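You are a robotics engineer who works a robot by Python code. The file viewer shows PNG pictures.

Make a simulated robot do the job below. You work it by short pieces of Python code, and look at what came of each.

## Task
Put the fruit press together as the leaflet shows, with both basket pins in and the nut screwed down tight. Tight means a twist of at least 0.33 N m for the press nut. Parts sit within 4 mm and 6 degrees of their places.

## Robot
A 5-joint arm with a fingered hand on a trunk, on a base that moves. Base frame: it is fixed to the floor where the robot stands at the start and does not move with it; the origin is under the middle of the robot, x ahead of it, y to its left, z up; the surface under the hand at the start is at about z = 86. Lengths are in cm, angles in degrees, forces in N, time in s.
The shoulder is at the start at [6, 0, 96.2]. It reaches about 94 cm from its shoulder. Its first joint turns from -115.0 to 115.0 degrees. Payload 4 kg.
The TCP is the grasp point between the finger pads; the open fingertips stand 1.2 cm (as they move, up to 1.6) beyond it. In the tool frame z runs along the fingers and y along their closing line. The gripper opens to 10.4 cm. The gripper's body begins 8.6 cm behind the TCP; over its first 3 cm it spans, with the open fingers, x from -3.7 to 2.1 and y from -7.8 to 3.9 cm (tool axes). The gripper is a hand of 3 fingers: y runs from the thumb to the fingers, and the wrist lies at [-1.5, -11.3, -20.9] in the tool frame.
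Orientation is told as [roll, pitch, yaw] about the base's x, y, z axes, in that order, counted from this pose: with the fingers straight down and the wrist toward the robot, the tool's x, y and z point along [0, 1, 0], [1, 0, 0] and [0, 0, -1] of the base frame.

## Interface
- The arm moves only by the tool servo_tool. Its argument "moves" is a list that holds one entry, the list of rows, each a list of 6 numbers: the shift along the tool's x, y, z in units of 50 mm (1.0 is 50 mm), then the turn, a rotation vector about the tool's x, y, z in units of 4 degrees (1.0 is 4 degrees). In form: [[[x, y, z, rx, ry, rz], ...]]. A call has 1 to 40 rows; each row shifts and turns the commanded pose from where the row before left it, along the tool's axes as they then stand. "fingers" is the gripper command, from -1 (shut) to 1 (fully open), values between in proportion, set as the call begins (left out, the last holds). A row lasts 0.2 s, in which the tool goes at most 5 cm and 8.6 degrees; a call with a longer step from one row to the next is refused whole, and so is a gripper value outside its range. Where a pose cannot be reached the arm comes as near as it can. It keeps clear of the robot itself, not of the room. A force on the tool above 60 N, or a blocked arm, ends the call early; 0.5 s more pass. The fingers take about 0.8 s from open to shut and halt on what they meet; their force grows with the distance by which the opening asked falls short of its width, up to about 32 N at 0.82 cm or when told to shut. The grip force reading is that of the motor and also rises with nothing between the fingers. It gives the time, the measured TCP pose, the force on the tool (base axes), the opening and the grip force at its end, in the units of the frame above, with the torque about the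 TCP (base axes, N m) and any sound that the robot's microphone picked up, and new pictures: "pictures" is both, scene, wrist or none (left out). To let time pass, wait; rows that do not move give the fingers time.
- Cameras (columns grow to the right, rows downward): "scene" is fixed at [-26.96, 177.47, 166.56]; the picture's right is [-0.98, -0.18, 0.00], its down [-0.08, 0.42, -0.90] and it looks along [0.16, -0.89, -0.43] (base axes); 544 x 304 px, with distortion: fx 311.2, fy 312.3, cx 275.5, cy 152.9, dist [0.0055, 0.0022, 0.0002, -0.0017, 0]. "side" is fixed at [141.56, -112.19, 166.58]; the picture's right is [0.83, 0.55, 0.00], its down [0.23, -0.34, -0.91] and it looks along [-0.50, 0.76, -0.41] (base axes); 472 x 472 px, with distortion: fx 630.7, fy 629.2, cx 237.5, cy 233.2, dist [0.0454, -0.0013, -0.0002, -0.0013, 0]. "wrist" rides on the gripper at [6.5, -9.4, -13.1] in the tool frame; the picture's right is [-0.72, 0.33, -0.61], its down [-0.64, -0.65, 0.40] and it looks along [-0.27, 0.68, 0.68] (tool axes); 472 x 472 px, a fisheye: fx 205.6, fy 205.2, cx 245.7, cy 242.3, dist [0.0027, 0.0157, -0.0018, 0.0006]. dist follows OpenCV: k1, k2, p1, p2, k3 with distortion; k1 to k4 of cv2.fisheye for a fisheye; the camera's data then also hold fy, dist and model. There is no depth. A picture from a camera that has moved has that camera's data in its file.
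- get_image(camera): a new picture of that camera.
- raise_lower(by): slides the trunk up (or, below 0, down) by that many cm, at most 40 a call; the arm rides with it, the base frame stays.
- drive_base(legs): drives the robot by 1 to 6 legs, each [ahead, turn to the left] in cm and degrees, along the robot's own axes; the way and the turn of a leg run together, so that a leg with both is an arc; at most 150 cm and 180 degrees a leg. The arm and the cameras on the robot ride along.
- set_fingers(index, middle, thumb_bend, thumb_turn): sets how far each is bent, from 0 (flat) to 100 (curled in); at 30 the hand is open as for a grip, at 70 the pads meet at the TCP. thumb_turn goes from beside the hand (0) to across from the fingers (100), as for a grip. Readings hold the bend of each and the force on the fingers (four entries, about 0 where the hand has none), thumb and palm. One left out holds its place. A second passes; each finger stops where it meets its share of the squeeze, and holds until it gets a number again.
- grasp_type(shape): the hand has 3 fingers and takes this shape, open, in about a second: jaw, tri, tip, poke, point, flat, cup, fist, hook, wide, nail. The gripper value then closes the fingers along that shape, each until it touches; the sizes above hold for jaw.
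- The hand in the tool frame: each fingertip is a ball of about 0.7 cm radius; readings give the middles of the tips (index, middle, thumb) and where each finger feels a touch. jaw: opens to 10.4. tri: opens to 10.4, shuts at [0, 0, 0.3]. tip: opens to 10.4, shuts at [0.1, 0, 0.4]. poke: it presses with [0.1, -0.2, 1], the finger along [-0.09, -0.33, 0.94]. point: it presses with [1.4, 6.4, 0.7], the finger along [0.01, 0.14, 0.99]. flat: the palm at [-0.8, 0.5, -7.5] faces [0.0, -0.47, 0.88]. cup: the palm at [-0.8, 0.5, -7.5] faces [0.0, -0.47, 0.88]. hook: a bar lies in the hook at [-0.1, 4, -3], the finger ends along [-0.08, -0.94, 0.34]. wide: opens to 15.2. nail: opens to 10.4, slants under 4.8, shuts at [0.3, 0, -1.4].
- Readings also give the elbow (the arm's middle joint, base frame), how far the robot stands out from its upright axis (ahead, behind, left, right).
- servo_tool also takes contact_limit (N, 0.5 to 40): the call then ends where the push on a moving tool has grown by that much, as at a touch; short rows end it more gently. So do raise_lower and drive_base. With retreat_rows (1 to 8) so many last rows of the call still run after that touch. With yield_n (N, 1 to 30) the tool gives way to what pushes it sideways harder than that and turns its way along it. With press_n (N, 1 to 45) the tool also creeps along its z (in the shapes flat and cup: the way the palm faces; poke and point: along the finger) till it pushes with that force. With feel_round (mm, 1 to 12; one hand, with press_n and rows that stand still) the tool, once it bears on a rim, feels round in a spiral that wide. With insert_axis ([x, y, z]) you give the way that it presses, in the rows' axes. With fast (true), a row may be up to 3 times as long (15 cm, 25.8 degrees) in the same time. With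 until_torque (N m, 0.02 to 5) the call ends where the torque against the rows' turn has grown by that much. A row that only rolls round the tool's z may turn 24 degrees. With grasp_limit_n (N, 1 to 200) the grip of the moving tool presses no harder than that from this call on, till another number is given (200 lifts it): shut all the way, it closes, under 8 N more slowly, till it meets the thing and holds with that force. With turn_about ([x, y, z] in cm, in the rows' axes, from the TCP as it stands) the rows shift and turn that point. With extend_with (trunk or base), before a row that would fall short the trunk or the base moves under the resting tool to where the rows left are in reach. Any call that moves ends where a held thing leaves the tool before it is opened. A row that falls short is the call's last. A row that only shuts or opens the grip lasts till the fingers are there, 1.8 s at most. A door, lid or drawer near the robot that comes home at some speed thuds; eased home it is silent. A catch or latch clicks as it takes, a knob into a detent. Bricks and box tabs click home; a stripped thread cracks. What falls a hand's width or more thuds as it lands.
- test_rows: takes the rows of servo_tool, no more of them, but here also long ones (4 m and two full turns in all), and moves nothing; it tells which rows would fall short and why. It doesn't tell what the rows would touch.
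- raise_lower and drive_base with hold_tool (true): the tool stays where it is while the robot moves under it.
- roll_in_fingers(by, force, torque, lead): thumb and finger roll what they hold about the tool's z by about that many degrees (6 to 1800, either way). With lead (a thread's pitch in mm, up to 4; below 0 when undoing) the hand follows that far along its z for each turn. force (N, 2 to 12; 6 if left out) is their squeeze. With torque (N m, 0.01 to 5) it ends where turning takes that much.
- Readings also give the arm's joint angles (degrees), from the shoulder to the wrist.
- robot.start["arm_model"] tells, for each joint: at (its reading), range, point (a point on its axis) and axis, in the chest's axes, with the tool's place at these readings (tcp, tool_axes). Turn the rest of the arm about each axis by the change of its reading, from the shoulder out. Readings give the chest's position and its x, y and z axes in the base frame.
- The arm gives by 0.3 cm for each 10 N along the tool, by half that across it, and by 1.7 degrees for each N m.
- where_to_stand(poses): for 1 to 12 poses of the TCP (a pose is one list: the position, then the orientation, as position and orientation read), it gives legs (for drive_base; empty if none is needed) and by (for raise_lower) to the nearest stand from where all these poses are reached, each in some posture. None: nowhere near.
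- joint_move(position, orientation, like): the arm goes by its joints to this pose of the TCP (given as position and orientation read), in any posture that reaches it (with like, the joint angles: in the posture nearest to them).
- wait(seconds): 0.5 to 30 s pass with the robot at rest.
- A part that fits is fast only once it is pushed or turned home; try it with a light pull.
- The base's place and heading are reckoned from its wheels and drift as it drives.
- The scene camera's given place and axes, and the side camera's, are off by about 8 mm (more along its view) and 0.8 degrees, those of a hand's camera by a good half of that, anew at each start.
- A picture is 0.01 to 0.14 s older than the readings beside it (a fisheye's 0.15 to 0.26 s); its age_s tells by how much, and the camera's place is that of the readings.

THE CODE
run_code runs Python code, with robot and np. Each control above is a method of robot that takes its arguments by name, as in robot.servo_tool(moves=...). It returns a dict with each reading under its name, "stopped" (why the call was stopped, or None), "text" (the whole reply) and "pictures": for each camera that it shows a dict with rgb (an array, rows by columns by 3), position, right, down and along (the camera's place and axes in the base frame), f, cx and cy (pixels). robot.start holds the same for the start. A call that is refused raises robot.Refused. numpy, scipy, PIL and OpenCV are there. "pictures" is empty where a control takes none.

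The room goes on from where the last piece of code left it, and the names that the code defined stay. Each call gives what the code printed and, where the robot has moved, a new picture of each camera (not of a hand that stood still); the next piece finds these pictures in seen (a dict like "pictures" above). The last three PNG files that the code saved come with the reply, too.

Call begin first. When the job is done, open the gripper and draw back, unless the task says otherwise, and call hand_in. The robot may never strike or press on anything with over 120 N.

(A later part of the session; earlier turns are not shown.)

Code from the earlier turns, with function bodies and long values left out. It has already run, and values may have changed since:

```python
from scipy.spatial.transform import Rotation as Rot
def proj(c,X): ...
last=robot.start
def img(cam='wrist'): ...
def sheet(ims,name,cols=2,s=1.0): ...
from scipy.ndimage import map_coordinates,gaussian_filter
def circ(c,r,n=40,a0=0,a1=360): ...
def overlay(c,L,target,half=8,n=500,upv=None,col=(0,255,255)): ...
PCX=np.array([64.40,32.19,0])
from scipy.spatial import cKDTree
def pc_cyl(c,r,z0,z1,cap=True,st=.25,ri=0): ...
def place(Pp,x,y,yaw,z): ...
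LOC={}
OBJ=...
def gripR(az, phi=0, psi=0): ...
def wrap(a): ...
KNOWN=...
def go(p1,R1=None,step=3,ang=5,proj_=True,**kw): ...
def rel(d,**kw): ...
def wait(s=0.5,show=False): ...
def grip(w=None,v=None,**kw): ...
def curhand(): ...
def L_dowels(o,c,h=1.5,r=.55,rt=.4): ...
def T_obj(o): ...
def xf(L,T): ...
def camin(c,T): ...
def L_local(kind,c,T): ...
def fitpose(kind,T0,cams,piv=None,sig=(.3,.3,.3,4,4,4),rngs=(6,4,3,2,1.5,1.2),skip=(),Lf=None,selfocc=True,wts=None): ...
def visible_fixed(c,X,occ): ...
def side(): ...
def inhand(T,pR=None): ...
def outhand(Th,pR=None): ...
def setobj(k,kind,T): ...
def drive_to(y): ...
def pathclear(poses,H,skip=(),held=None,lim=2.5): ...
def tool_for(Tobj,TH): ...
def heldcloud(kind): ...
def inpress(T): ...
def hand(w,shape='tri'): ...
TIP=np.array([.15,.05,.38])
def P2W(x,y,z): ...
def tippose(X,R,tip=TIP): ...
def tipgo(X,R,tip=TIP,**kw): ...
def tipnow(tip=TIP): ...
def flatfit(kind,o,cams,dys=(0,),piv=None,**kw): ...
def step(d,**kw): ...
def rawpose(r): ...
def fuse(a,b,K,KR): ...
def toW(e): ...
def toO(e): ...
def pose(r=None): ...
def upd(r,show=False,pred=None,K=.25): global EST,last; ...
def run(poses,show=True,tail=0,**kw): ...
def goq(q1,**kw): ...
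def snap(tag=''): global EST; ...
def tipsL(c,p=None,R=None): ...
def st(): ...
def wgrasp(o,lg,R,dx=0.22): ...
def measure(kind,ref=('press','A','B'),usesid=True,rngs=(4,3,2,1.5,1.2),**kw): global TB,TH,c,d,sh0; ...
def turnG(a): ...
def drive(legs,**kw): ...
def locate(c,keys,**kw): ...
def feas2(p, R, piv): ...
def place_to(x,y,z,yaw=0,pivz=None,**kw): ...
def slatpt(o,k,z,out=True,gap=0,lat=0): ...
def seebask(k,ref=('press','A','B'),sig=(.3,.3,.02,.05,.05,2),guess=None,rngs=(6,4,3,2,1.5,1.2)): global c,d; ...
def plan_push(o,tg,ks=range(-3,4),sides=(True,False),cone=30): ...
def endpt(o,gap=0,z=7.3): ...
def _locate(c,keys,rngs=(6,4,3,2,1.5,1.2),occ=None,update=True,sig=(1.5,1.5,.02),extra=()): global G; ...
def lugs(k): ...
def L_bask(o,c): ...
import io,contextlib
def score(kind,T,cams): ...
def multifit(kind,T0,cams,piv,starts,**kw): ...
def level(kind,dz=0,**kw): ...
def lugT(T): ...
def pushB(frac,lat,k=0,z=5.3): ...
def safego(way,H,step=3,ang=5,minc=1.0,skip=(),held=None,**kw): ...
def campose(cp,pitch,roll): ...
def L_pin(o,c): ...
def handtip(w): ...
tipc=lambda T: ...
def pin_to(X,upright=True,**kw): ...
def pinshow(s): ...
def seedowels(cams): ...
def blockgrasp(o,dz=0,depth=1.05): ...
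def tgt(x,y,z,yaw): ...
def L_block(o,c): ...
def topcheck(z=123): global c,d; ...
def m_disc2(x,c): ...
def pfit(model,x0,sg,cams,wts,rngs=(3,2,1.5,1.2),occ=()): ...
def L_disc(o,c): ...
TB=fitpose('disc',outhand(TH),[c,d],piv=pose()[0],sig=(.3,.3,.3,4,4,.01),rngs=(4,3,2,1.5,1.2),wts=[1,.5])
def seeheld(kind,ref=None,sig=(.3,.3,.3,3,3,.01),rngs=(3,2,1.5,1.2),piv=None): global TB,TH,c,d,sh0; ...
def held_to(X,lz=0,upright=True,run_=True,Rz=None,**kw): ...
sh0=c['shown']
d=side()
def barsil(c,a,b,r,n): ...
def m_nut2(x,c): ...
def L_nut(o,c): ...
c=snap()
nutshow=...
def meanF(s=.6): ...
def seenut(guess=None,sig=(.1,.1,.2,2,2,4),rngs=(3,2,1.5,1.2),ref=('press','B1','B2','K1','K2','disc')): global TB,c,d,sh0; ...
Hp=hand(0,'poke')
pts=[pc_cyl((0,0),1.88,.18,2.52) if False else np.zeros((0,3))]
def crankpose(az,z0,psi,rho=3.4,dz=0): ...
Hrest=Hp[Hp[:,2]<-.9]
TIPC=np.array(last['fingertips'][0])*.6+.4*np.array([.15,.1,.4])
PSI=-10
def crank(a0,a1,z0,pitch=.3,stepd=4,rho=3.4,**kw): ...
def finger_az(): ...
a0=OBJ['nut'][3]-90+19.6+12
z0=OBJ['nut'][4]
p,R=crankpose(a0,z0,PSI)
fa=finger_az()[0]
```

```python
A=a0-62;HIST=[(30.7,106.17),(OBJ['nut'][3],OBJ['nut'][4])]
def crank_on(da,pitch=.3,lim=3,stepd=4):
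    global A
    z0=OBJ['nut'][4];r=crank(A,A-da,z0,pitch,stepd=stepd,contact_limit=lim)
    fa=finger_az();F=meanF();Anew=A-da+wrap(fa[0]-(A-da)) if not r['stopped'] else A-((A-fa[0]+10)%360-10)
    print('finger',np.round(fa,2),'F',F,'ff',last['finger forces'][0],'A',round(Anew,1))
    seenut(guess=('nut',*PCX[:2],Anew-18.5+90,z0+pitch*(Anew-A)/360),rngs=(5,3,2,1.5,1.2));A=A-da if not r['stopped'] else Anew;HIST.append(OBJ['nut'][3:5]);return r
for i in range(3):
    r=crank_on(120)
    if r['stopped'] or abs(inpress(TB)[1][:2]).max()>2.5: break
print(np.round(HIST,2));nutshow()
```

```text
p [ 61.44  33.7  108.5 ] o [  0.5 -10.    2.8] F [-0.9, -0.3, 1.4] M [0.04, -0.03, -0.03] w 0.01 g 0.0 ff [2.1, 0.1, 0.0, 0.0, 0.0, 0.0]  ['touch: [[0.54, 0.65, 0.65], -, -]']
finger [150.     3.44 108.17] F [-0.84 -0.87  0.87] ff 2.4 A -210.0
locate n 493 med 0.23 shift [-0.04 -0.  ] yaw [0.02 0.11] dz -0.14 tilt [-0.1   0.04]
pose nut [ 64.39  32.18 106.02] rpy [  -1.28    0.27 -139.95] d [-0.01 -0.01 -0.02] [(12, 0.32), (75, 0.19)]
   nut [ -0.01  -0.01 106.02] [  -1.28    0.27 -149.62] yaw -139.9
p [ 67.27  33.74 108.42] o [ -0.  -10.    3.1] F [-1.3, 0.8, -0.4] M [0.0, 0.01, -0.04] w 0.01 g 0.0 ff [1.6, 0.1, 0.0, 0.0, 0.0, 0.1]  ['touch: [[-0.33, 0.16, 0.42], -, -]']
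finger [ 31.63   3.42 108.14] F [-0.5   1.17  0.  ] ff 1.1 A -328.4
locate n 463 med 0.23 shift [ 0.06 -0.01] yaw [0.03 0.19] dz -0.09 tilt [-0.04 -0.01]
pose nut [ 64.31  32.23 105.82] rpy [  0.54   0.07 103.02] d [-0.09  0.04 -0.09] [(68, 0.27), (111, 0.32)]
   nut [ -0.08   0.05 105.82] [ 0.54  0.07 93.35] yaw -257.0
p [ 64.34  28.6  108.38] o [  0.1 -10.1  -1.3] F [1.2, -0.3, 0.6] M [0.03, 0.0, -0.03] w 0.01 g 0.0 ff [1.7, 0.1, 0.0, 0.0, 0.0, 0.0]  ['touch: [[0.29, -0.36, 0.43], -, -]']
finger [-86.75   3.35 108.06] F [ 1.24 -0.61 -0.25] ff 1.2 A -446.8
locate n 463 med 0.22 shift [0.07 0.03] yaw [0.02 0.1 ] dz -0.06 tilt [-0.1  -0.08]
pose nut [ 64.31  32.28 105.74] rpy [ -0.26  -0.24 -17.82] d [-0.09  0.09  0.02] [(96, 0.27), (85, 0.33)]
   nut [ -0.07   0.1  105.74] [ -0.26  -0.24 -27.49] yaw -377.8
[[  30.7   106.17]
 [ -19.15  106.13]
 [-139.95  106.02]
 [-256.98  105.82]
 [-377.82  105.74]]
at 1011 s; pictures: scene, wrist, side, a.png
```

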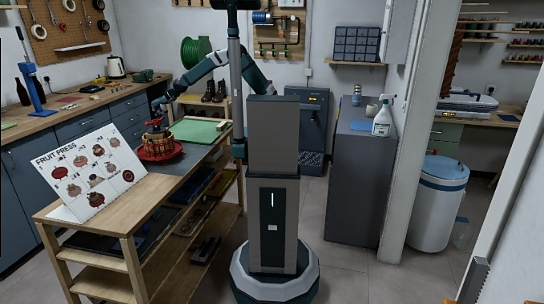

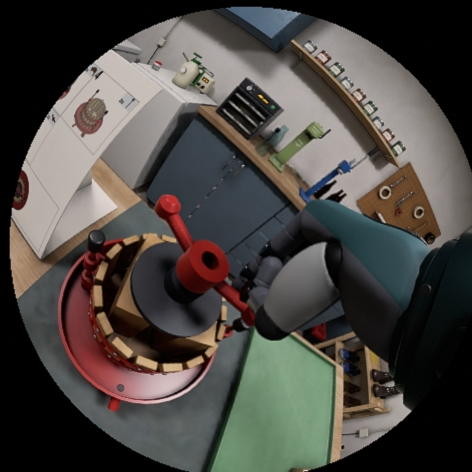

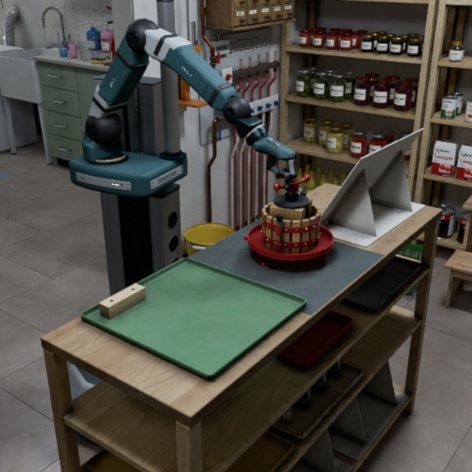

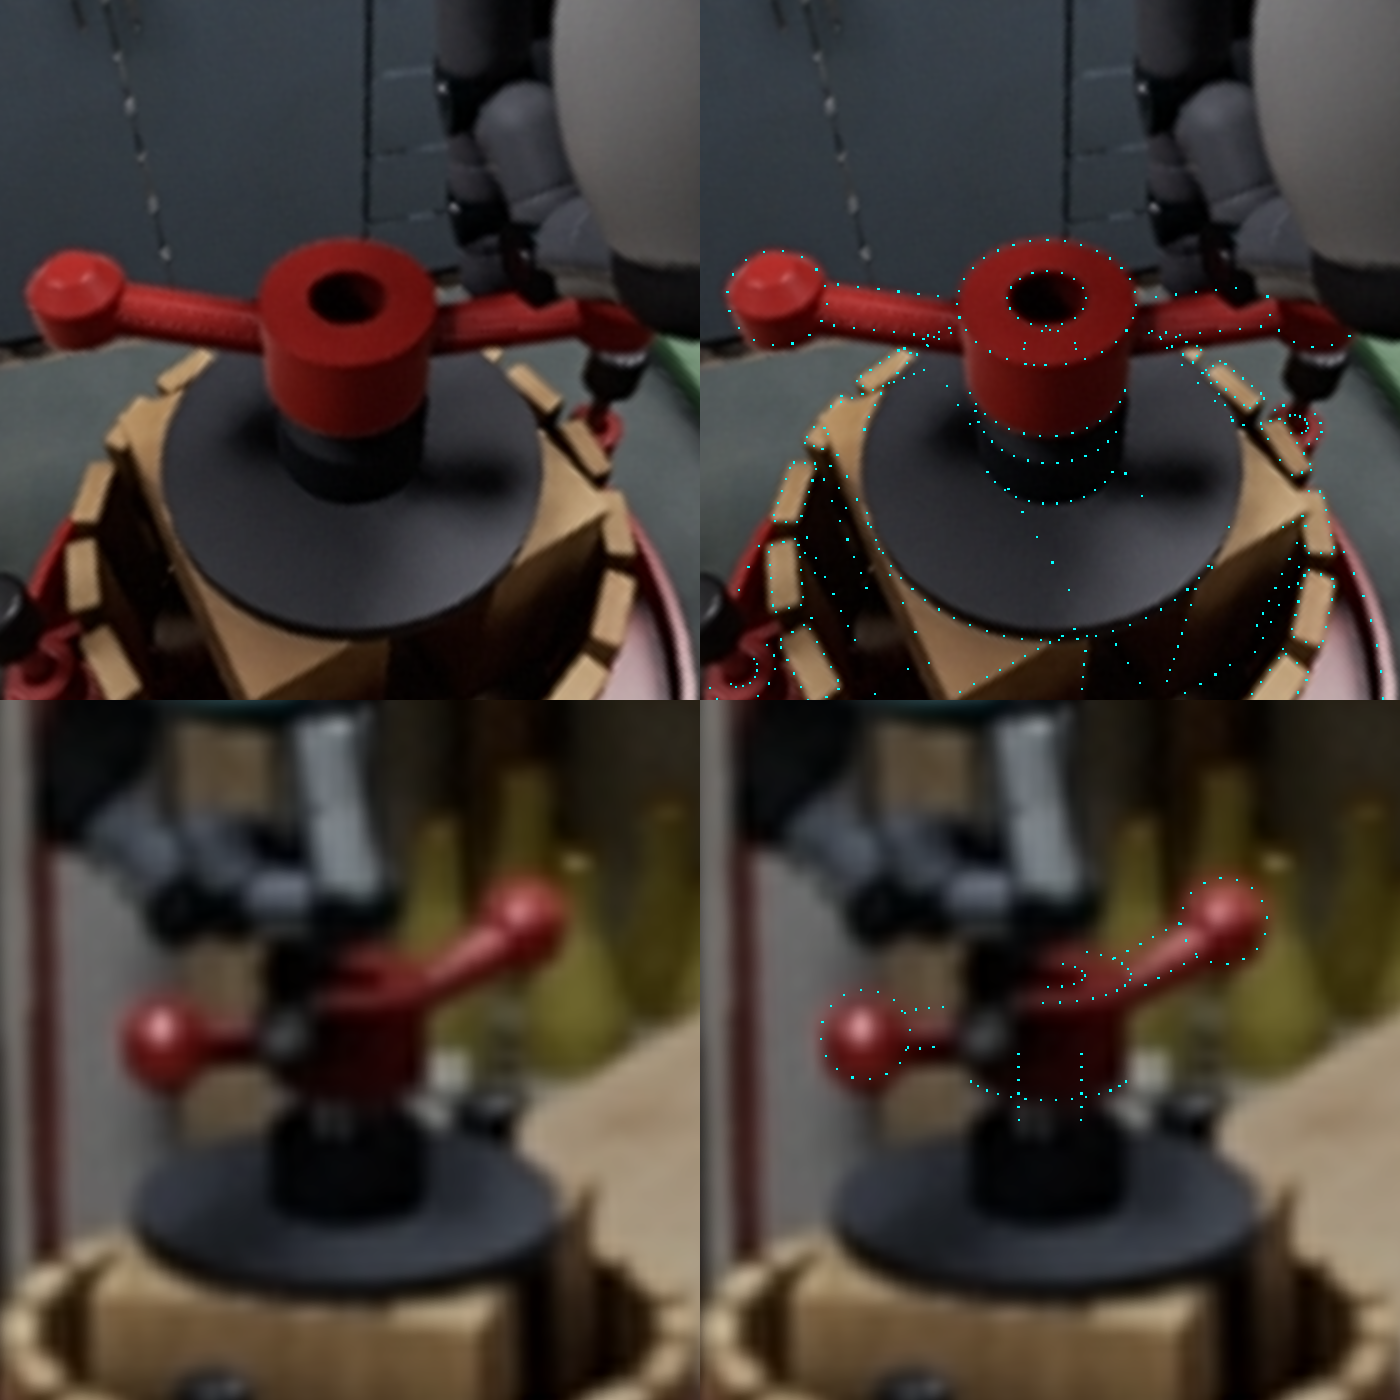

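```python
def znut(th): return 106.17+.4*(th-30.7)/360
for i in range(5):
    OBJ['nut']=OBJ['nut'][:4]+(.5*OBJ['nut'][4]+.5*znut(OBJ['nut'][3]),)
    r=crank_on(180,pitch=.4,lim=4.5,stepd=5)
    print('   expected z',round(znut(OBJ['nut'][3]),2))
    if r['stopped'] or abs(inpress(TB)[1][:2]).max()>2.5: break
print(np.round(HIST,2));nutshow()
```

```text
p [ 64.35  35.42 107.98] o [ 0.5 -9.7  4.2] F [-1.5, 1.2, 0.9] M [0.01, 0.0, -0.02] w 0.01 g 0.0 ff [1.3, 0.0, 0.1, 0.0, 0.0, 0.0]  ['touch: [[0.15, 0.12, 0.23], -, -]']
finger [100.66   3.51 107.82] F [-0.75  0.17  0.68] ff 1.7 A -619.3
locate n 482 med 0.24 shift [-0.03 -0.02] yaw [0.   0.03] dz -0.15 tilt [-0.   -0.05]
pose nut [ 64.36  32.26 105.49] rpy [  0.68   0.51 166.21] d [-0.04  0.07 -0.05] [(45, 0.27), (100, 0.33)]
   nut [ -0.02   0.07 105.49] [  0.68   0.51 156.54] yaw -553.8
   expected z 105.52
p [ 64.32  28.57 108.01] o [ -0.4 -10.1  -0.9] F [1.5, -0.1, 1.5] M [-0.01, 0.01, -0.03] w 0.01 g 0.1 ff [1.5, 0.0, 0.0, 0.0, 0.0, 0.0]  ['touch: [[0.57, -1.17, 0.33], -, -]']
finger [-101.51    3.33  107.97] F [1.   0.48 0.5 ] ff 0.9 A -821.5
locate n 479 med 0.26 shift [-0.02 -0.07] yaw [0.01 0.08] dz -0.06 tilt [-0.1  0. ]
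pose nut [ 64.32  32.27 105.33] rpy [ -0.25  -0.59 -26.01] d [-0.08  0.08  0.04] [(101, 0.25), (84, 0.34)]
   nut [ -0.06   0.1  105.33] [ -0.25  -0.59 -35.68] yaw -746.0
   expected z 105.31
p [ 64.67  35.49 107.56] o [  0.7 -10.    4.2] F [-0.8, 0.1, 0.2] M [-0.01, -0.02, -0.04] w 0.01 g 0.1 ff [0.7, 0.0, 0.0, 0.0, 0.0, 0.1]  ['touch: [[-0.25, 0.45, 0.46], -, -]']
finger [ 85.8    3.47 107.27] F [-1.8  -0.28  0.94] ff 1.6 A -994.2
locate n 480 med 0.23 shift [-0.12  0.02] yaw [0.01 0.06] dz -0.11 tilt [-0.02 -0.03]
pose nut [ 64.34  32.25 105.06] rpy [ -0.49   0.57 152.69] d [-0.06  0.06 -0.06] [(46, 0.24), (112, 0.33)]
   nut [ -0.05   0.07 105.06] [ -0.49   0.57 143.02] yaw -927.3
   expected z 105.11
p [ 64.08  28.55 107.53] o [ -0.5 -10.1  -0.6] F [1.7, 0.3, -0.2] M [0.0, 0.01, -0.01] w 0.01 g 0.1 ff [1.4, 0.0, 0.0, 0.1, 0.0, 0.0]  ['touch: [[0.38, -0.7, 0.28], -, -]']
finger [-97.6    3.37 107.3 ] F [ 1.2  -0.04  0.28] ff 1.1 A -1177.6
locate n 461 med 0.26 shift [0.11 0.06] yaw [0.01 0.06] dz -0.09 tilt [-0.08 -0.04]
pose nut [ 64.35  32.26 104.89] rpy [ -0.24  -0.6  -21.92] d [-0.05  0.07  0.02] [(101, 0.29), (79, 0.28)]
   nut [ -0.04   0.08 104.89] [ -0.24  -0.6  -31.59] yaw -1101.9
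   expected z 104.91
p [ 64.43  35.41 107.15] o [  0.5 -10.    4.2] F [-1.2, 0.0, -0.3] M [0.0, 0.01, 0.0] w 0.01 g 0.1 ff [1.5, 0.0, 0.0, 0.1, 0.0, 0.0]  ['touch: [[-0.28, 0.78, 0.51], -, -]']
finger [ 84.37   3.48 106.9 ] F [-1.16  0.1   0.12] ff 1.5 A -1355.6
locate n 469 med 0.23 shift [-0.06  0.03] yaw [0.01 0.09] dz -0.14 tilt [ 0.03 -0.08]
pose nut [ 64.32  32.21 104.69] rpy [  0.19   1.11 152.58] d [-0.08  0.02 -0.  ] [(46, 0.32), (112, 0.35)]
   nut [ -0.07   0.03 104.69] [  0.19   1.11 142.91] yaw -1287.4
   expected z 104.71
[[   30.7    106.17]
 [  -19.15   106.13]
 [ -139.95   106.02]
 [ -256.98   105.82]
 [ -377.82   105.74]
 [ -553.79   105.49]
 [ -746.01   105.33]
 [ -927.31   105.06]
 [-1101.92   104.89]
 [-1287.42   104.69]]
at 1056 s; pictures: scene, wrist, side, a.png
```

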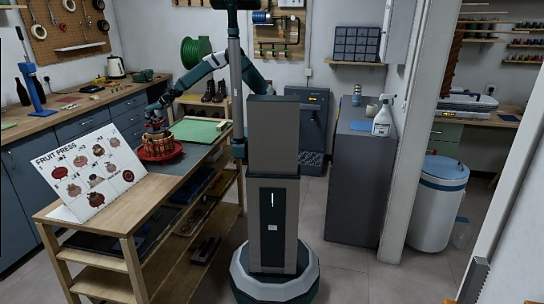

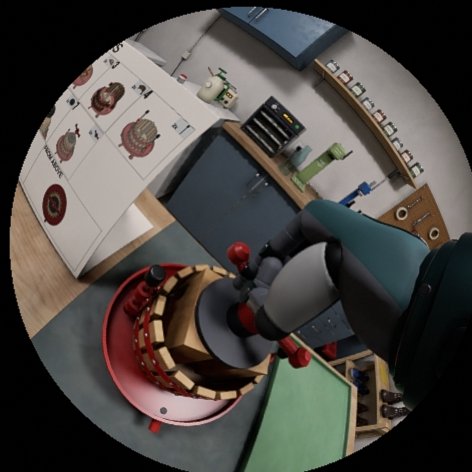

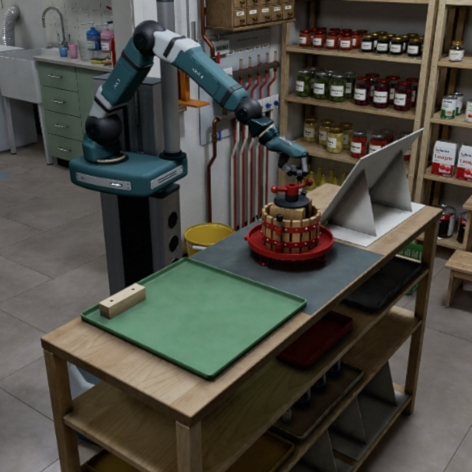

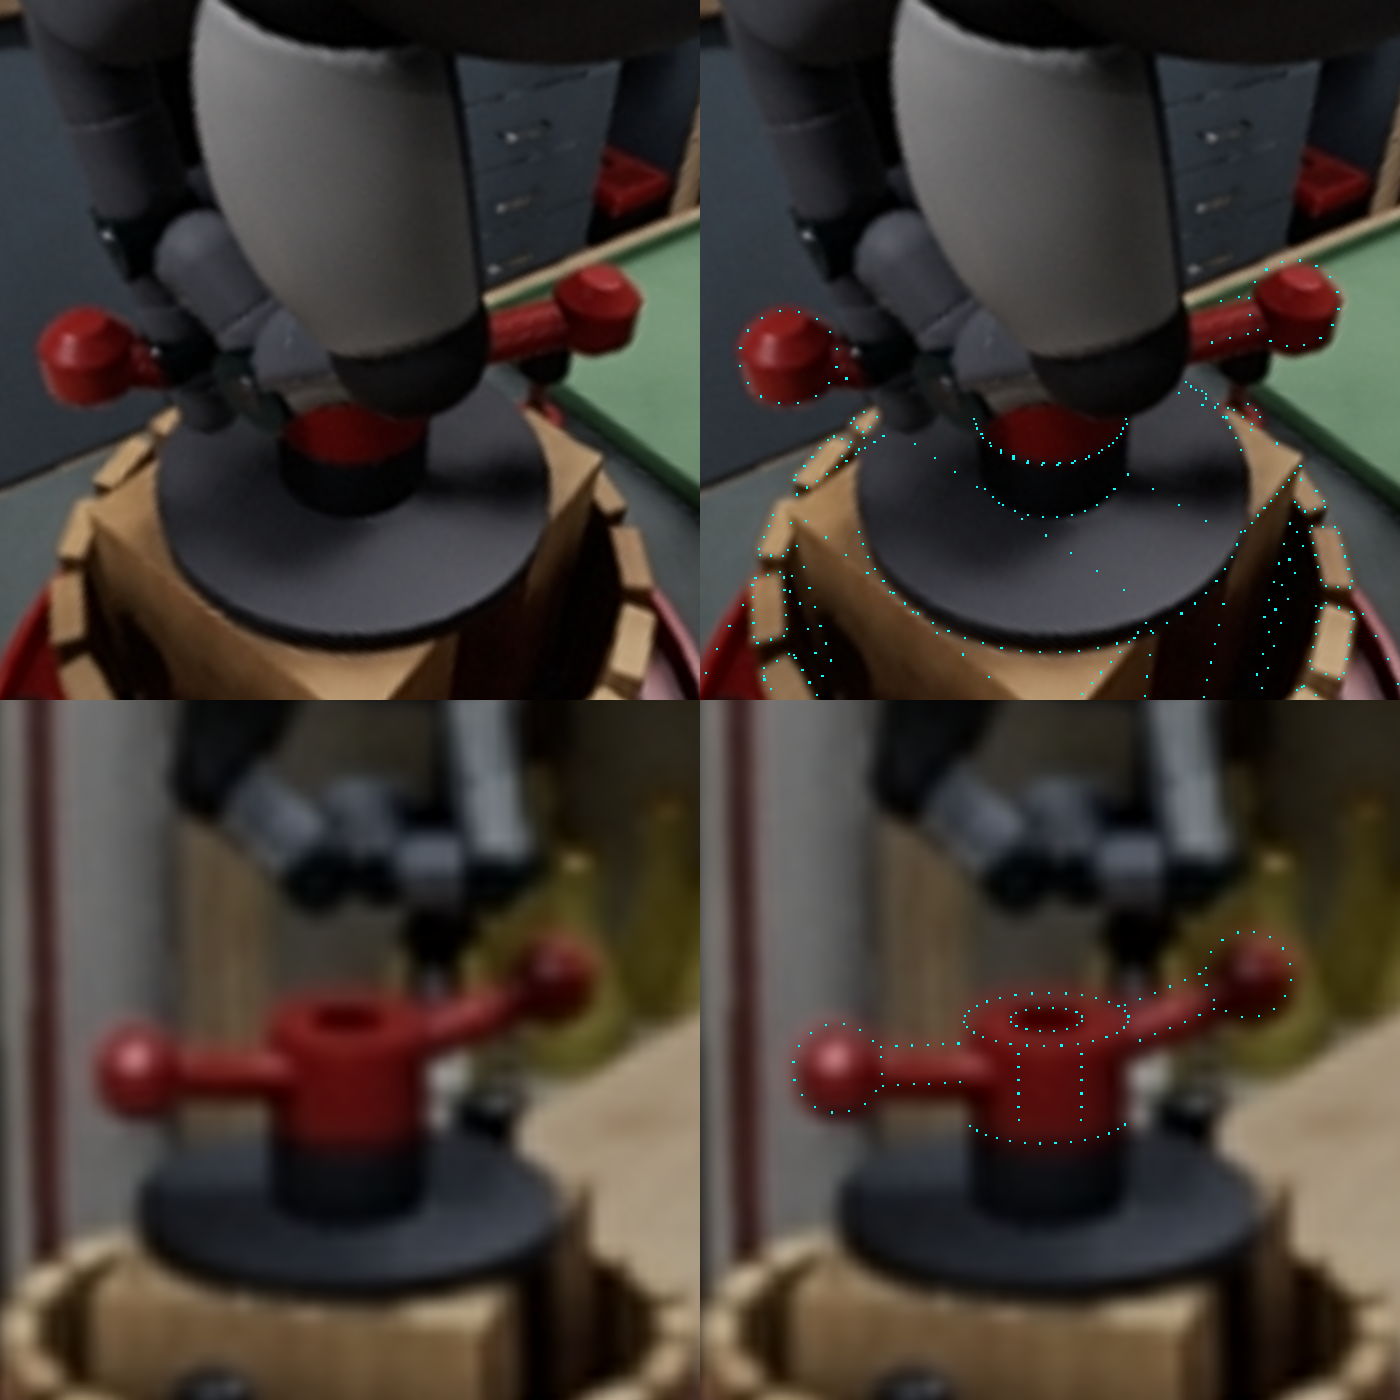

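```python
def torque(s=1.0):
    F=meanF(s);p,R=pose();t=last['touch'][0]
    try: X=p+R@np.array(t,float)
    except Exception: X=p+R@np.array(last['fingertips'][0])
    r=(X-PCX)/100;return r[0]*F[1]-r[1]*F[0],F
A=-1350.
for i in range(8):
    th=A-18.5+90;r=crank(A,A-30,znut(th),.4,stepd=2.5,contact_limit=3,show=False)
    fa=finger_az();A=A-30 if not r['stopped'] else A-((A-fa[0]+10)%360-10)
    t,F=torque();print(round(A,1),np.round(fa,2),'torque',round(t,3),F,last['finger forces'][0],last['fingertips'][0],r['stopped'] and 'STOP',[l for l in r['text'].split('\n') if 'sound' in l or 'hear' in l])
    if r['stopped'] or t>.13: break
seenut(guess=('nut',*PCX[:2],A-18.5+90,znut(A-18.5+90)),rngs=(5,3,2,1.5,1.2));nutshow()
```

```text
-1380.0 [ 57.72   3.61 106.96] torque 0.046 [-1.06  0.71  0.05] 1.4 [0.22, 0.28, 0.31] None []
-1410.0 [ 28.49   3.66 106.86] torque 0.053 [-0.58  1.4   0.01] 1.3 [0.22, 0.28, 0.31] None []
-1440.0 [  0.52   3.66 106.82] torque 0.045 [-0.26  1.31  0.47] 1.3 [0.22, 0.28, 0.31] None []
-1470.0 [-27.09   3.59 106.82] torque 0.048 [0.78 1.14 0.23] 1.4 [0.22, 0.28, 0.31] None []
-1500.0 [-56.57   3.52 106.76] torque 0.07 [1.69 1.12 0.64] 2.0 [0.22, 0.28, 0.31] None []
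-1507.1 [-67.07   3.57 106.83] torque 0.117 [3.32 0.23 0.59] 3.1 [0.22, 0.28, 0.31] STOP []
locate n 451 med 0.28 shift [-0.02 -0.01] yaw [0.   0.03] dz -0.05 tilt [-0.04 -0.01]
pose nut [ 64.35  32.27 104.58] rpy [-0.12 -0.48  1.13] d [-0.05  0.08  0.04] [(86, 0.25), (41, 0.46)]
   nut [ -0.04   0.09 104.58] [-0.12 -0.48 -8.54] yaw -1438.9
at 1080 s; pictures: scene, wrist, side, a.png
```

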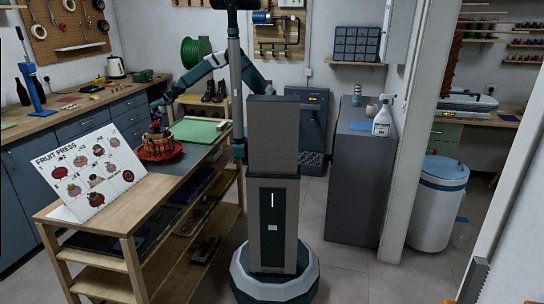

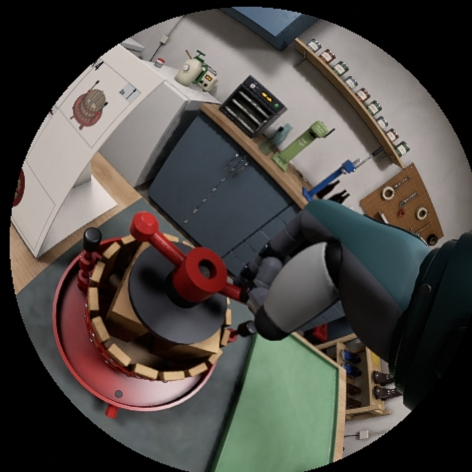

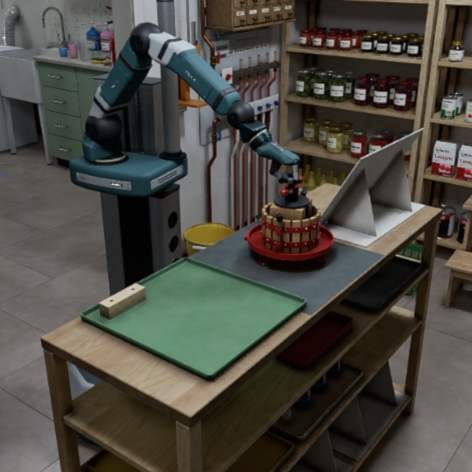

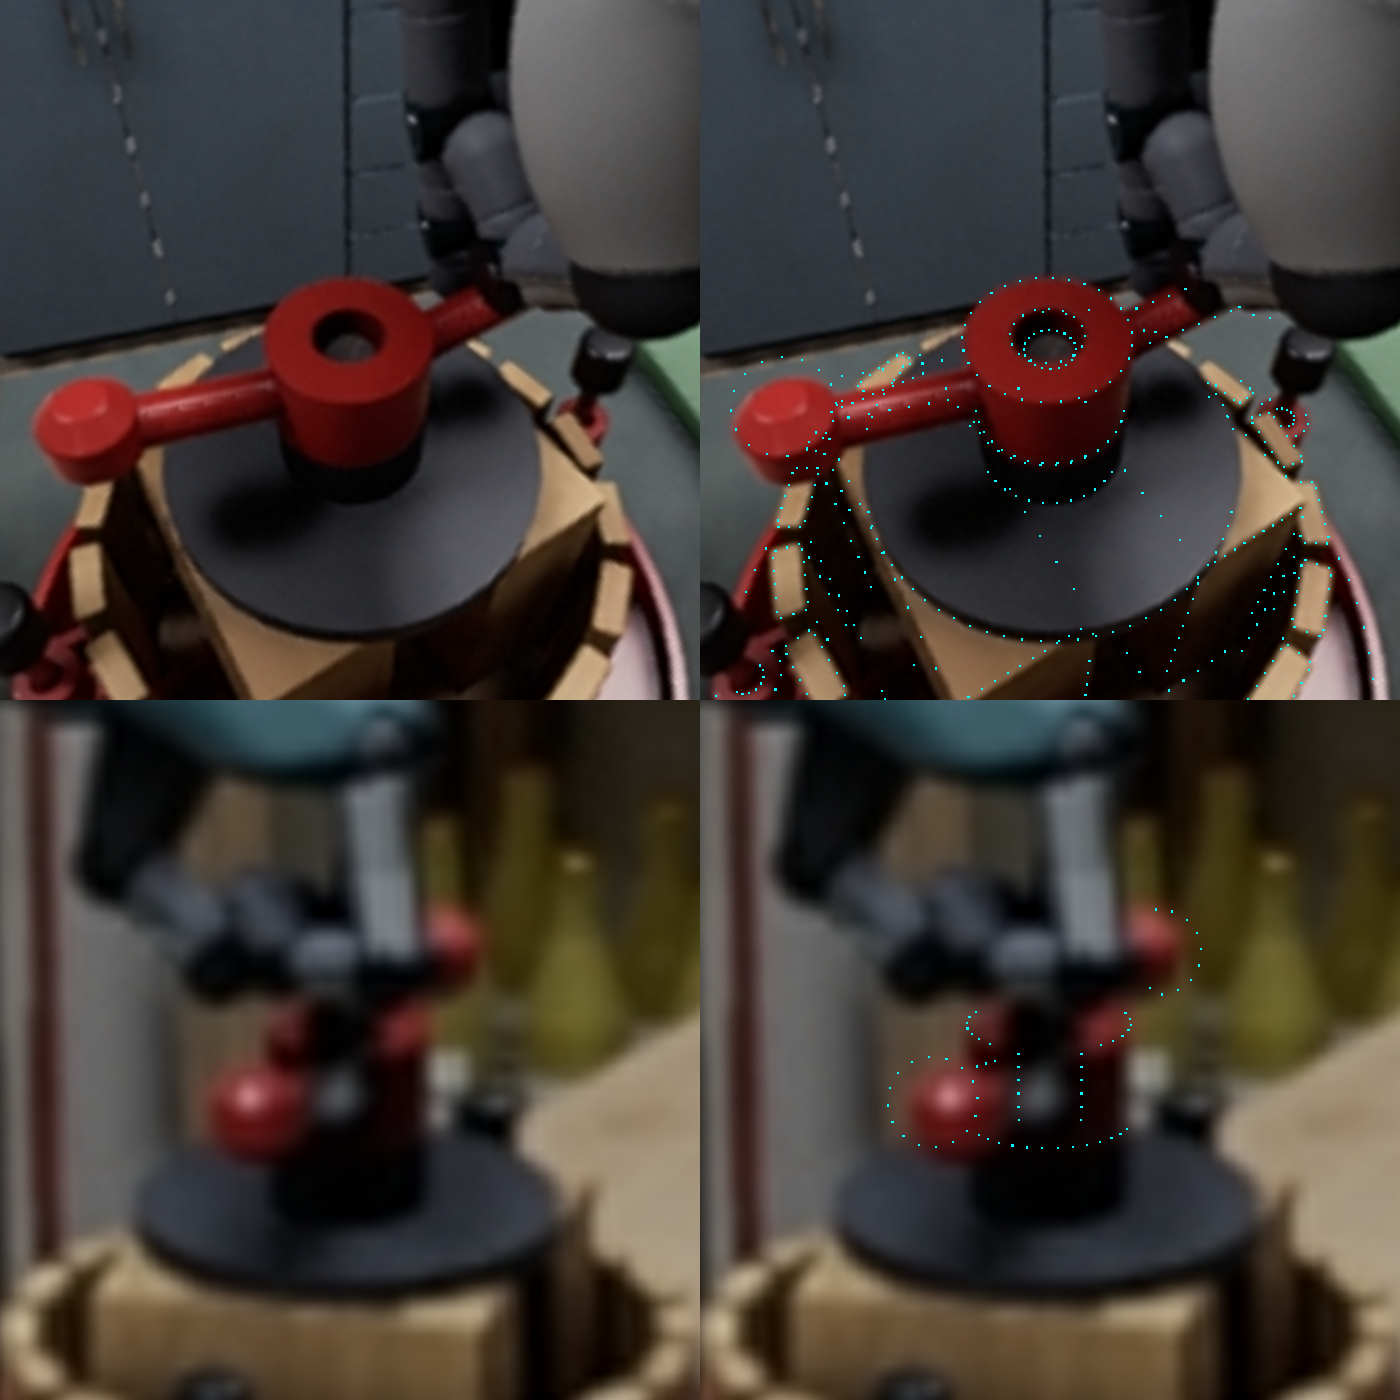

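```python
seenut(guess=('nut',*PCX[:2],7.5,104.57),rngs=(5,3,2,1.5,1.2))
def sideavg(n=2): return np.mean([img('side')['rgb'].astype(np.float32) for i in range(n)],0)
REF=sideavg()
def shift_at(cur,X,h=14):
    u=proj(d,X)[0].round().astype(int);a=REF[u[1]-h:u[1]+h,u[0]-h:u[0]+h].mean(2);b=cur[u[1]-h:u[1]+h,u[0]-h:u[0]+h].mean(2)
    a=gaussian_filter(a,1);b=gaussian_filter(b,1);b=(b-b.mean())/b.std()*a.std()+a.mean()
    gy,gx=np.gradient((a+b)/2);s=np.linalg.lstsq(np.c_[gx.ravel(),gy.ravel()],(a-b).ravel(),rcond=None)[0];return (s*np.linalg.norm(X-d['position'])/630).round(2)
def pressmoved():
    cur=sideavg();return [shift_at(cur,X) for X in (P2W(2,-8,96),P2W(-10.5,-5,91),P2W(10,-5,91))]
def tighten(da,lim=4):
    p,R=pose();X=p+R@TIPC-PCX;a=np.degrees(np.arctan2(X[1],X[0]));rho=np.hypot(X[0],X[1])
    hd=np.radians(OBJ['nut'][3]-90);tdir=np.array([np.sin(hd),-np.cos(hd),0])
    r=step(tdir*da,contact_limit=lim);t,F=torque()
    print('torque',round(t,3),F,last['finger forces'][0],last['fingertips'][0],last['touch'][0],r['stopped'] and 'STOP',[l for l in r['text'].split('\n') if l.split(':')[0] not in KNOWN and not l.startswith(('touch','mean'))])
    return t
for i in range(4):
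    t=tighten(.15)
    with contextlib.redirect_stdout(io.StringIO()): seenut()
    print('    yaw',round(OBJ['nut'][3],1),'press shift',pressmoved())
    if t>.25: break
nutshow()
```

```text
locate n 448 med 0.3 shift [ 0.03 -0.  ] yaw [0.   0.01] dz -0.01 tilt [-0.06  0.  ]
pose nut [ 64.35  32.26 104.57] rpy [-0.46 -0.3   7.15] d [-0.05  0.07 -0.  ] [(87, 0.21), (44, 0.25)]
   nut [ -0.04   0.07 104.57] [-0.46 -0.3  -2.52] yaw 7.1
torque 0.136 [3.75 0.99 0.19] 3.8 [0.17, 0.33, 0.4] [0.1, -0.19, 0.35] None []
    yaw 4.6 press shift [array([-0., -0.]), array([0., 0.]), array([ 0., -0.])]
torque 0.132 [ 3.84 -0.08  0.62] 4.1 [0.18, 0.35, 0.37] [0.15, -0.07, 0.41] None []
    yaw 3.3 press shift [array([-0., -0.]), array([0., 0.]), array([ 0., -0.])]
torque 0.149 [ 4.23 -0.33  0.73] 4.6 [0.21, 0.24, 0.35] [0.04, -0.3, 0.4] None []
    yaw 1.6 press shift [array([ 0., -0.]), array([-0.,  0.]), array([ 0., -0.])]
torque 0.165 [ 4.75 -0.22  0.52] 4.7 [0.29, 0.23, 0.38] [0.11, -0.09, 0.38] None []
    yaw -0.5 press shift [array([ 0., -0.]), array([0.  , 0.01]), array([ 0., -0.])]
at 1095 s; pictures: scene, wrist, side, a.png
```

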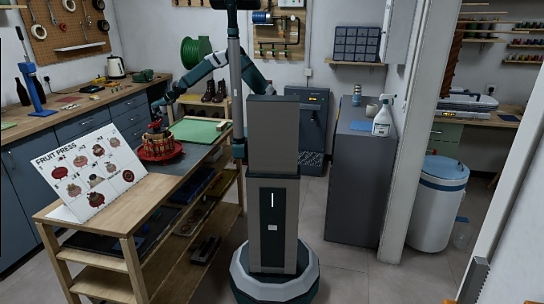

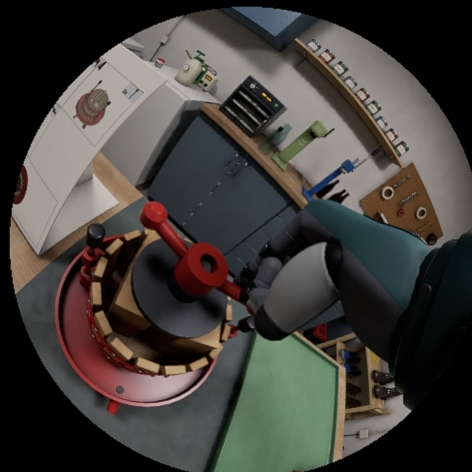

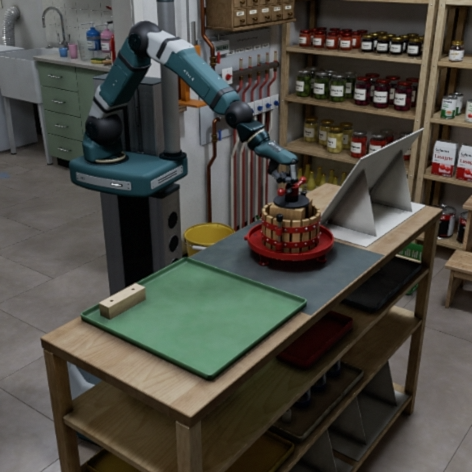

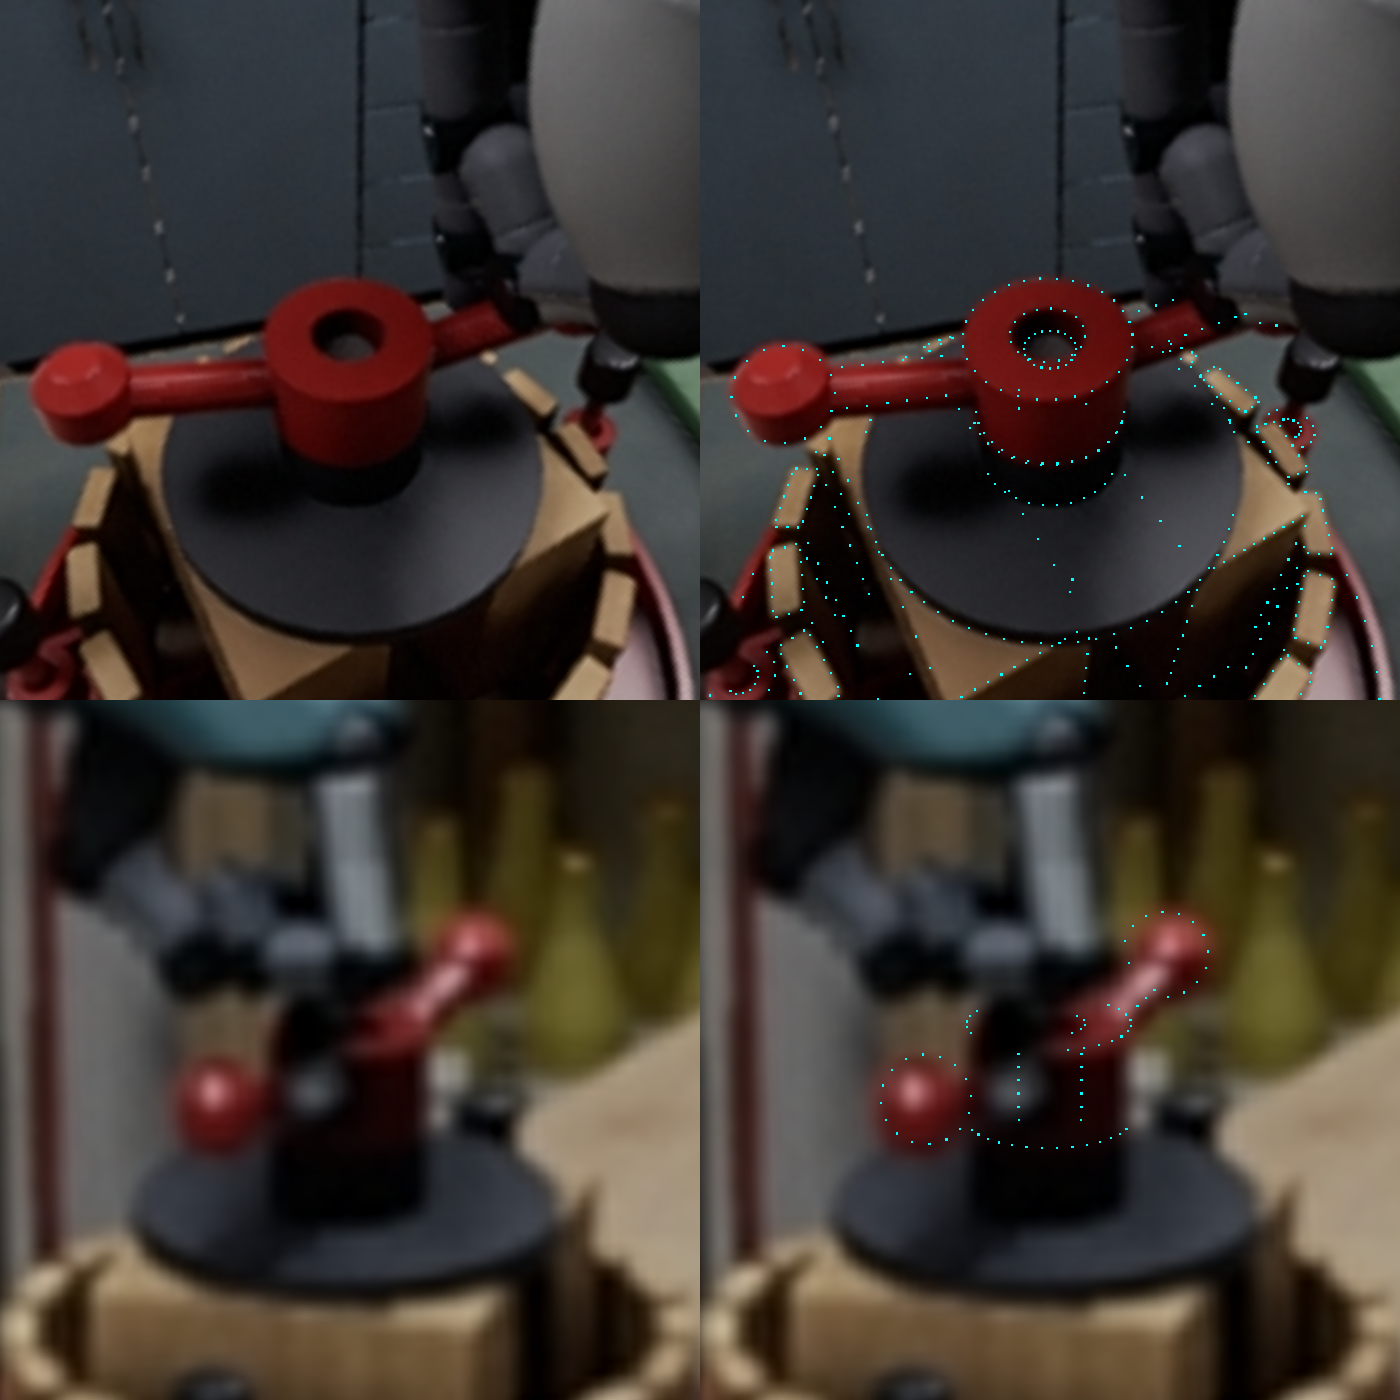

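```python
CUR=[]
def tighten_loop(goal,da=.25,n=12):
    for i in range(n):
        t=tighten(da)
        g=OBJ['nut'];
        with contextlib.redirect_stdout(io.StringIO()): seenut(guess=g[:3]+(g[3]-da*13,g[4]),rngs=(4,3,2,1.5,1.2))
        pm=pressmoved();CUR.append((OBJ['nut'][3],t));print('    yaw',round(OBJ['nut'][3],1),'z',round(OBJ['nut'][4],2),'finger',np.round(finger_az(),2),'press shift',np.round(pm,2).tolist())
        if t>goal or np.abs(pm).max()>.06: break
tighten_loop(.33);nutshow()
```

```text
torque 0.216 [6.27 0.02 1.22] 6.5 [0.22, 0.4, 0.37] [0.12, -0.14, 0.44] None []
    yaw -5.3 z 104.56 finger [-80.4    3.41 106.83] press shift [[-0.0, -0.0], [0.0, 0.01], [-0.02, 0.0]]
torque 0.214 [ 6.38 -1.35  0.53] 6.8 [0.1, 0.4, 0.4] [0.22, -0.14, 0.49] None []
    yaw -8.3 z 104.52 finger [-83.21   3.51 106.73] press shift [[-0.0, -0.0], [0.0, 0.0], [-0.02, 0.0]]
torque 0.249 [ 7.28 -1.35  0.87] 7.3 [0.28, 0.33, 0.34] [0.19, -0.05, 0.49] None []
    yaw -11.1 z 104.55 finger [-86.68   3.32 106.91] press shift [[-0.01, -0.0], [-0.0, 0.0], [-0.03, 0.0]]
torque 0.315 [ 9.06 -3.1   0.8 ] 9.2 [0.28, 0.33, 0.34] [0.16, -0.01, 0.5] None []
    yaw -12.6 z 104.57 finger [-89.8    3.31 106.78] press shift [[-0.01, -0.0], [0.0, 0.01], [-0.02, -0.0]]
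torque 0.365 [10.96 -1.91  1.  ] 10.5 [0.08, 0.44, 0.39] [0.21, 0.0, 0.46] None []
    yaw -15.6 z 104.59 finger [-93.34   3.46 106.85] press shift [[-0.01, -0.01], [0.0, 0.01], [-0.03, 0.01]]
at 1112 s; pictures: scene, wrist, side, a.png
```

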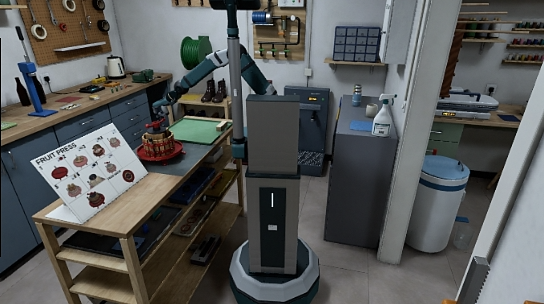

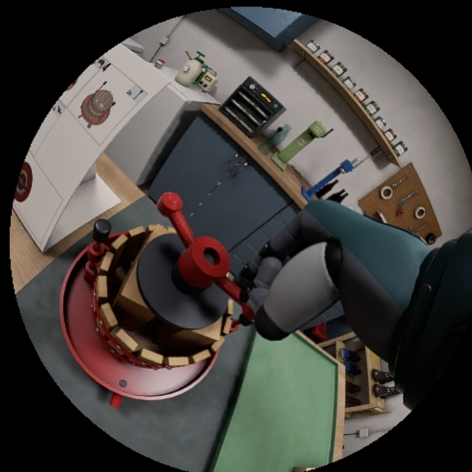

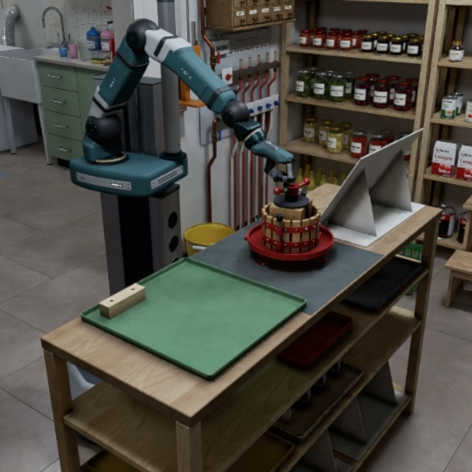

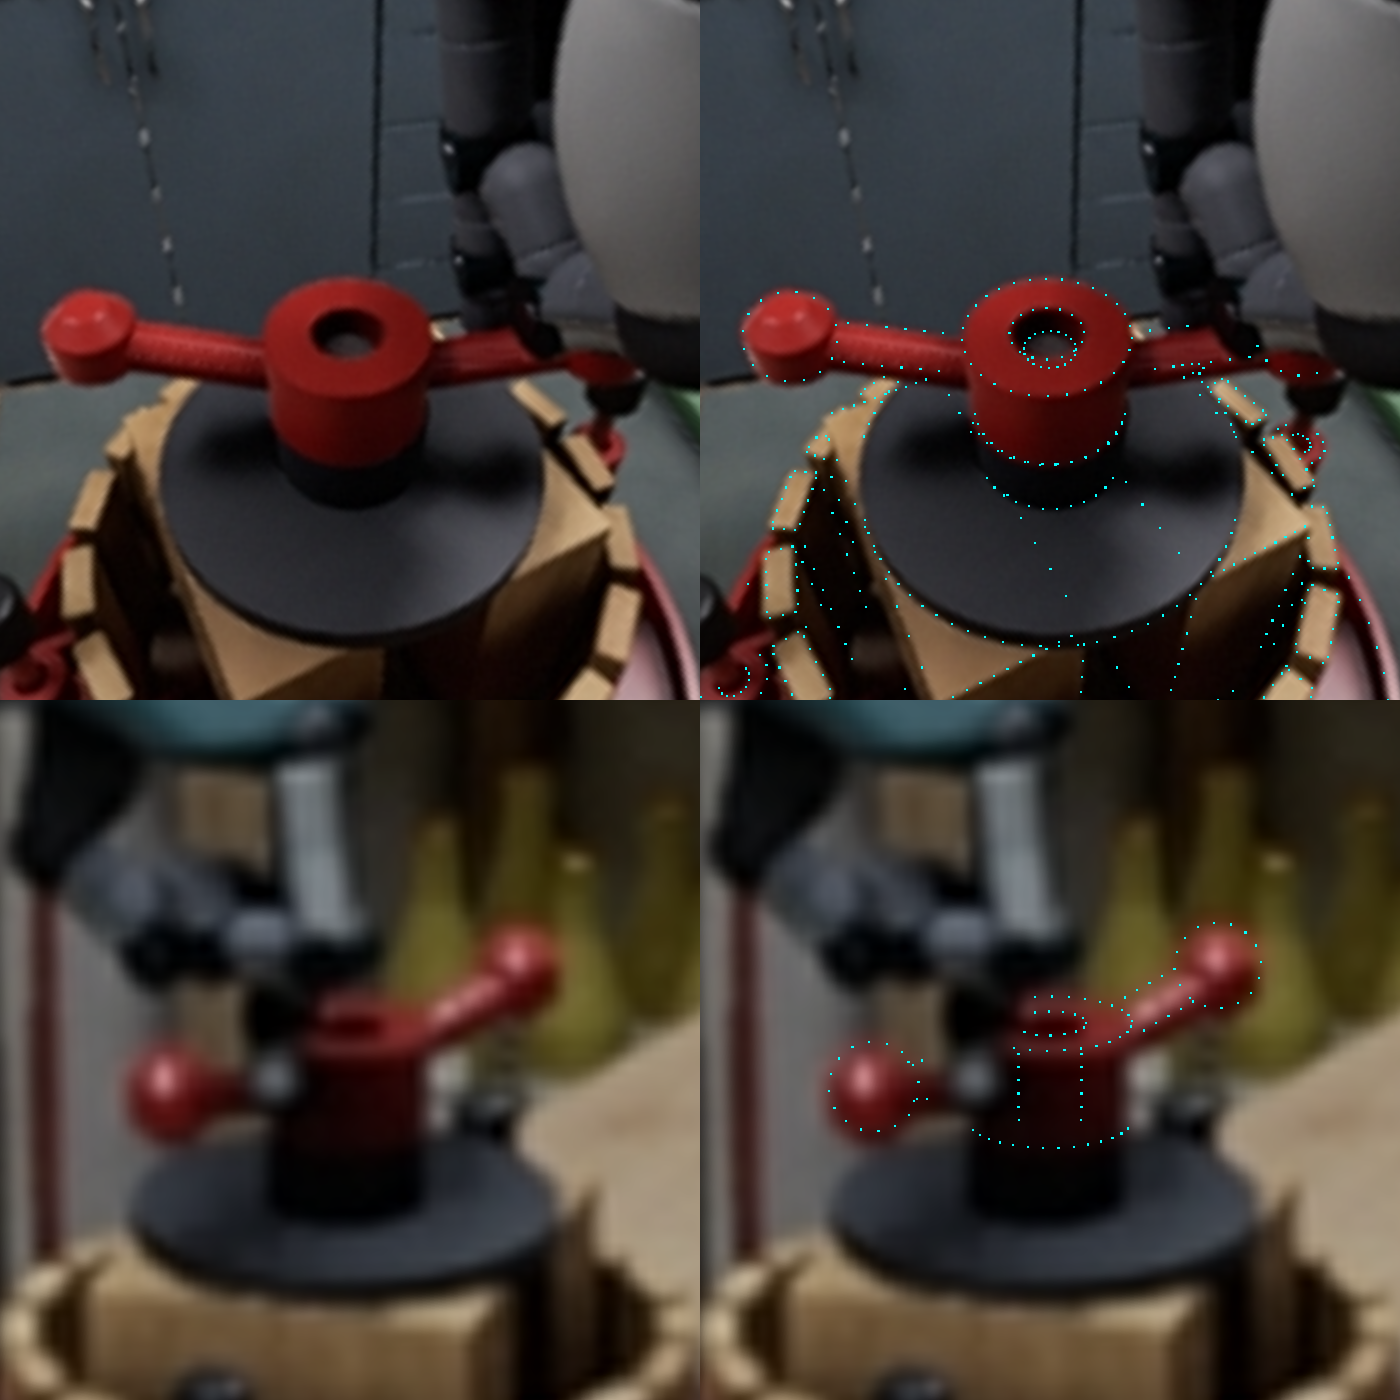

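```python
tighten_loop(.455,da=.15,n=8);nutshow()
```

```text
torque 0.361 [10.07 -3.04  2.22] 10.4 [0.14, 0.29, 0.46] [0.2, -0.04, 0.53] None []
    yaw -17.8 z 104.58 finger [-94.92   3.4  106.81] press shift [[-0.01, -0.0], [0.0, 0.0], [-0.03, 0.01]]
torque 0.382 [10.97 -3.26  2.37] 10.0 [0.07, 0.46, 0.36] [0.26, 0.05, 0.5] None []
    yaw -20.3 z 104.53 finger [-94.79   3.27 106.82] press shift [[-0.01, 0.0], [-0.01, 0.0], [-0.03, 0.01]]
torque 0.392 [11.2  -0.62  1.12] 9.3 [0.25, -0.2, 0.15] [0.32, -0.51, 0.45] STOP ["stopped in row 2: the force on the tool changed by as much as was asked; the commanded pose now lies on the row's line, as far along as the tool got"]
    yaw -21.7 z 104.56 finger [-100.38    3.55  107.04] press shift [[-0.01, -0.0], [-0.0, 0.0], [-0.03, 0.01]]
torque 0.316 [ 9.43 -0.93  5.22] 9.2 [0.31, -0.29, 0.19] [0.29, -0.46, 0.52] None []
    yaw -22.3 z 104.54 finger [-107.75    3.53  107.39] press shift [[-0.02, 0.0], [-0.01, 0.0], [-0.03, 0.01]]
torque 0.092 [3.03 0.31 5.78] 5.7 [0.2, 0.21, 0.36] [0.27, -0.08, 0.63] None []
    yaw -21.9 z 104.55 finger [-104.44    3.44  107.37] press shift [[-0.02, -0.0], [-0.0, -0.0], [-0.03, 0.01]]
torque 0.069 [ 1.81 -0.8   5.84] 5.6 [0.18, 0.28, 0.37] [0.22, -0.08, 0.7] None []
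    yaw -22.1 z 104.55 finger [-104.5     3.41  107.36] press shift [[-0.02, -0.0], [-0.01, 0.0], [-0.03, 0.01]]
torque 0.143 [ 4.33 -0.2   4.71] 6.3 [0.19, 0.39, 0.47] [0.19, 0.09, 0.68] None []
    yaw -22.0 z 104.55 finger [-106.43    3.4   107.36] press shift [[-0.02, -0.0], [-0.01, -0.0], [-0.03, 0.01]]
torque 0.188 [ 5.58 -0.79  5.97] 8.1 [0.16, 0.37, 0.34] [0.25, 0.11, 0.78] None []
    yaw -22.1 z 104.54 finger [-106.05    3.42  107.47] press shift [[-0.02, -0.0], [-0.01, -0.0], [-0.05, 0.01]]
at 1145 s; pictures: scene, wrist, side, a.png
```

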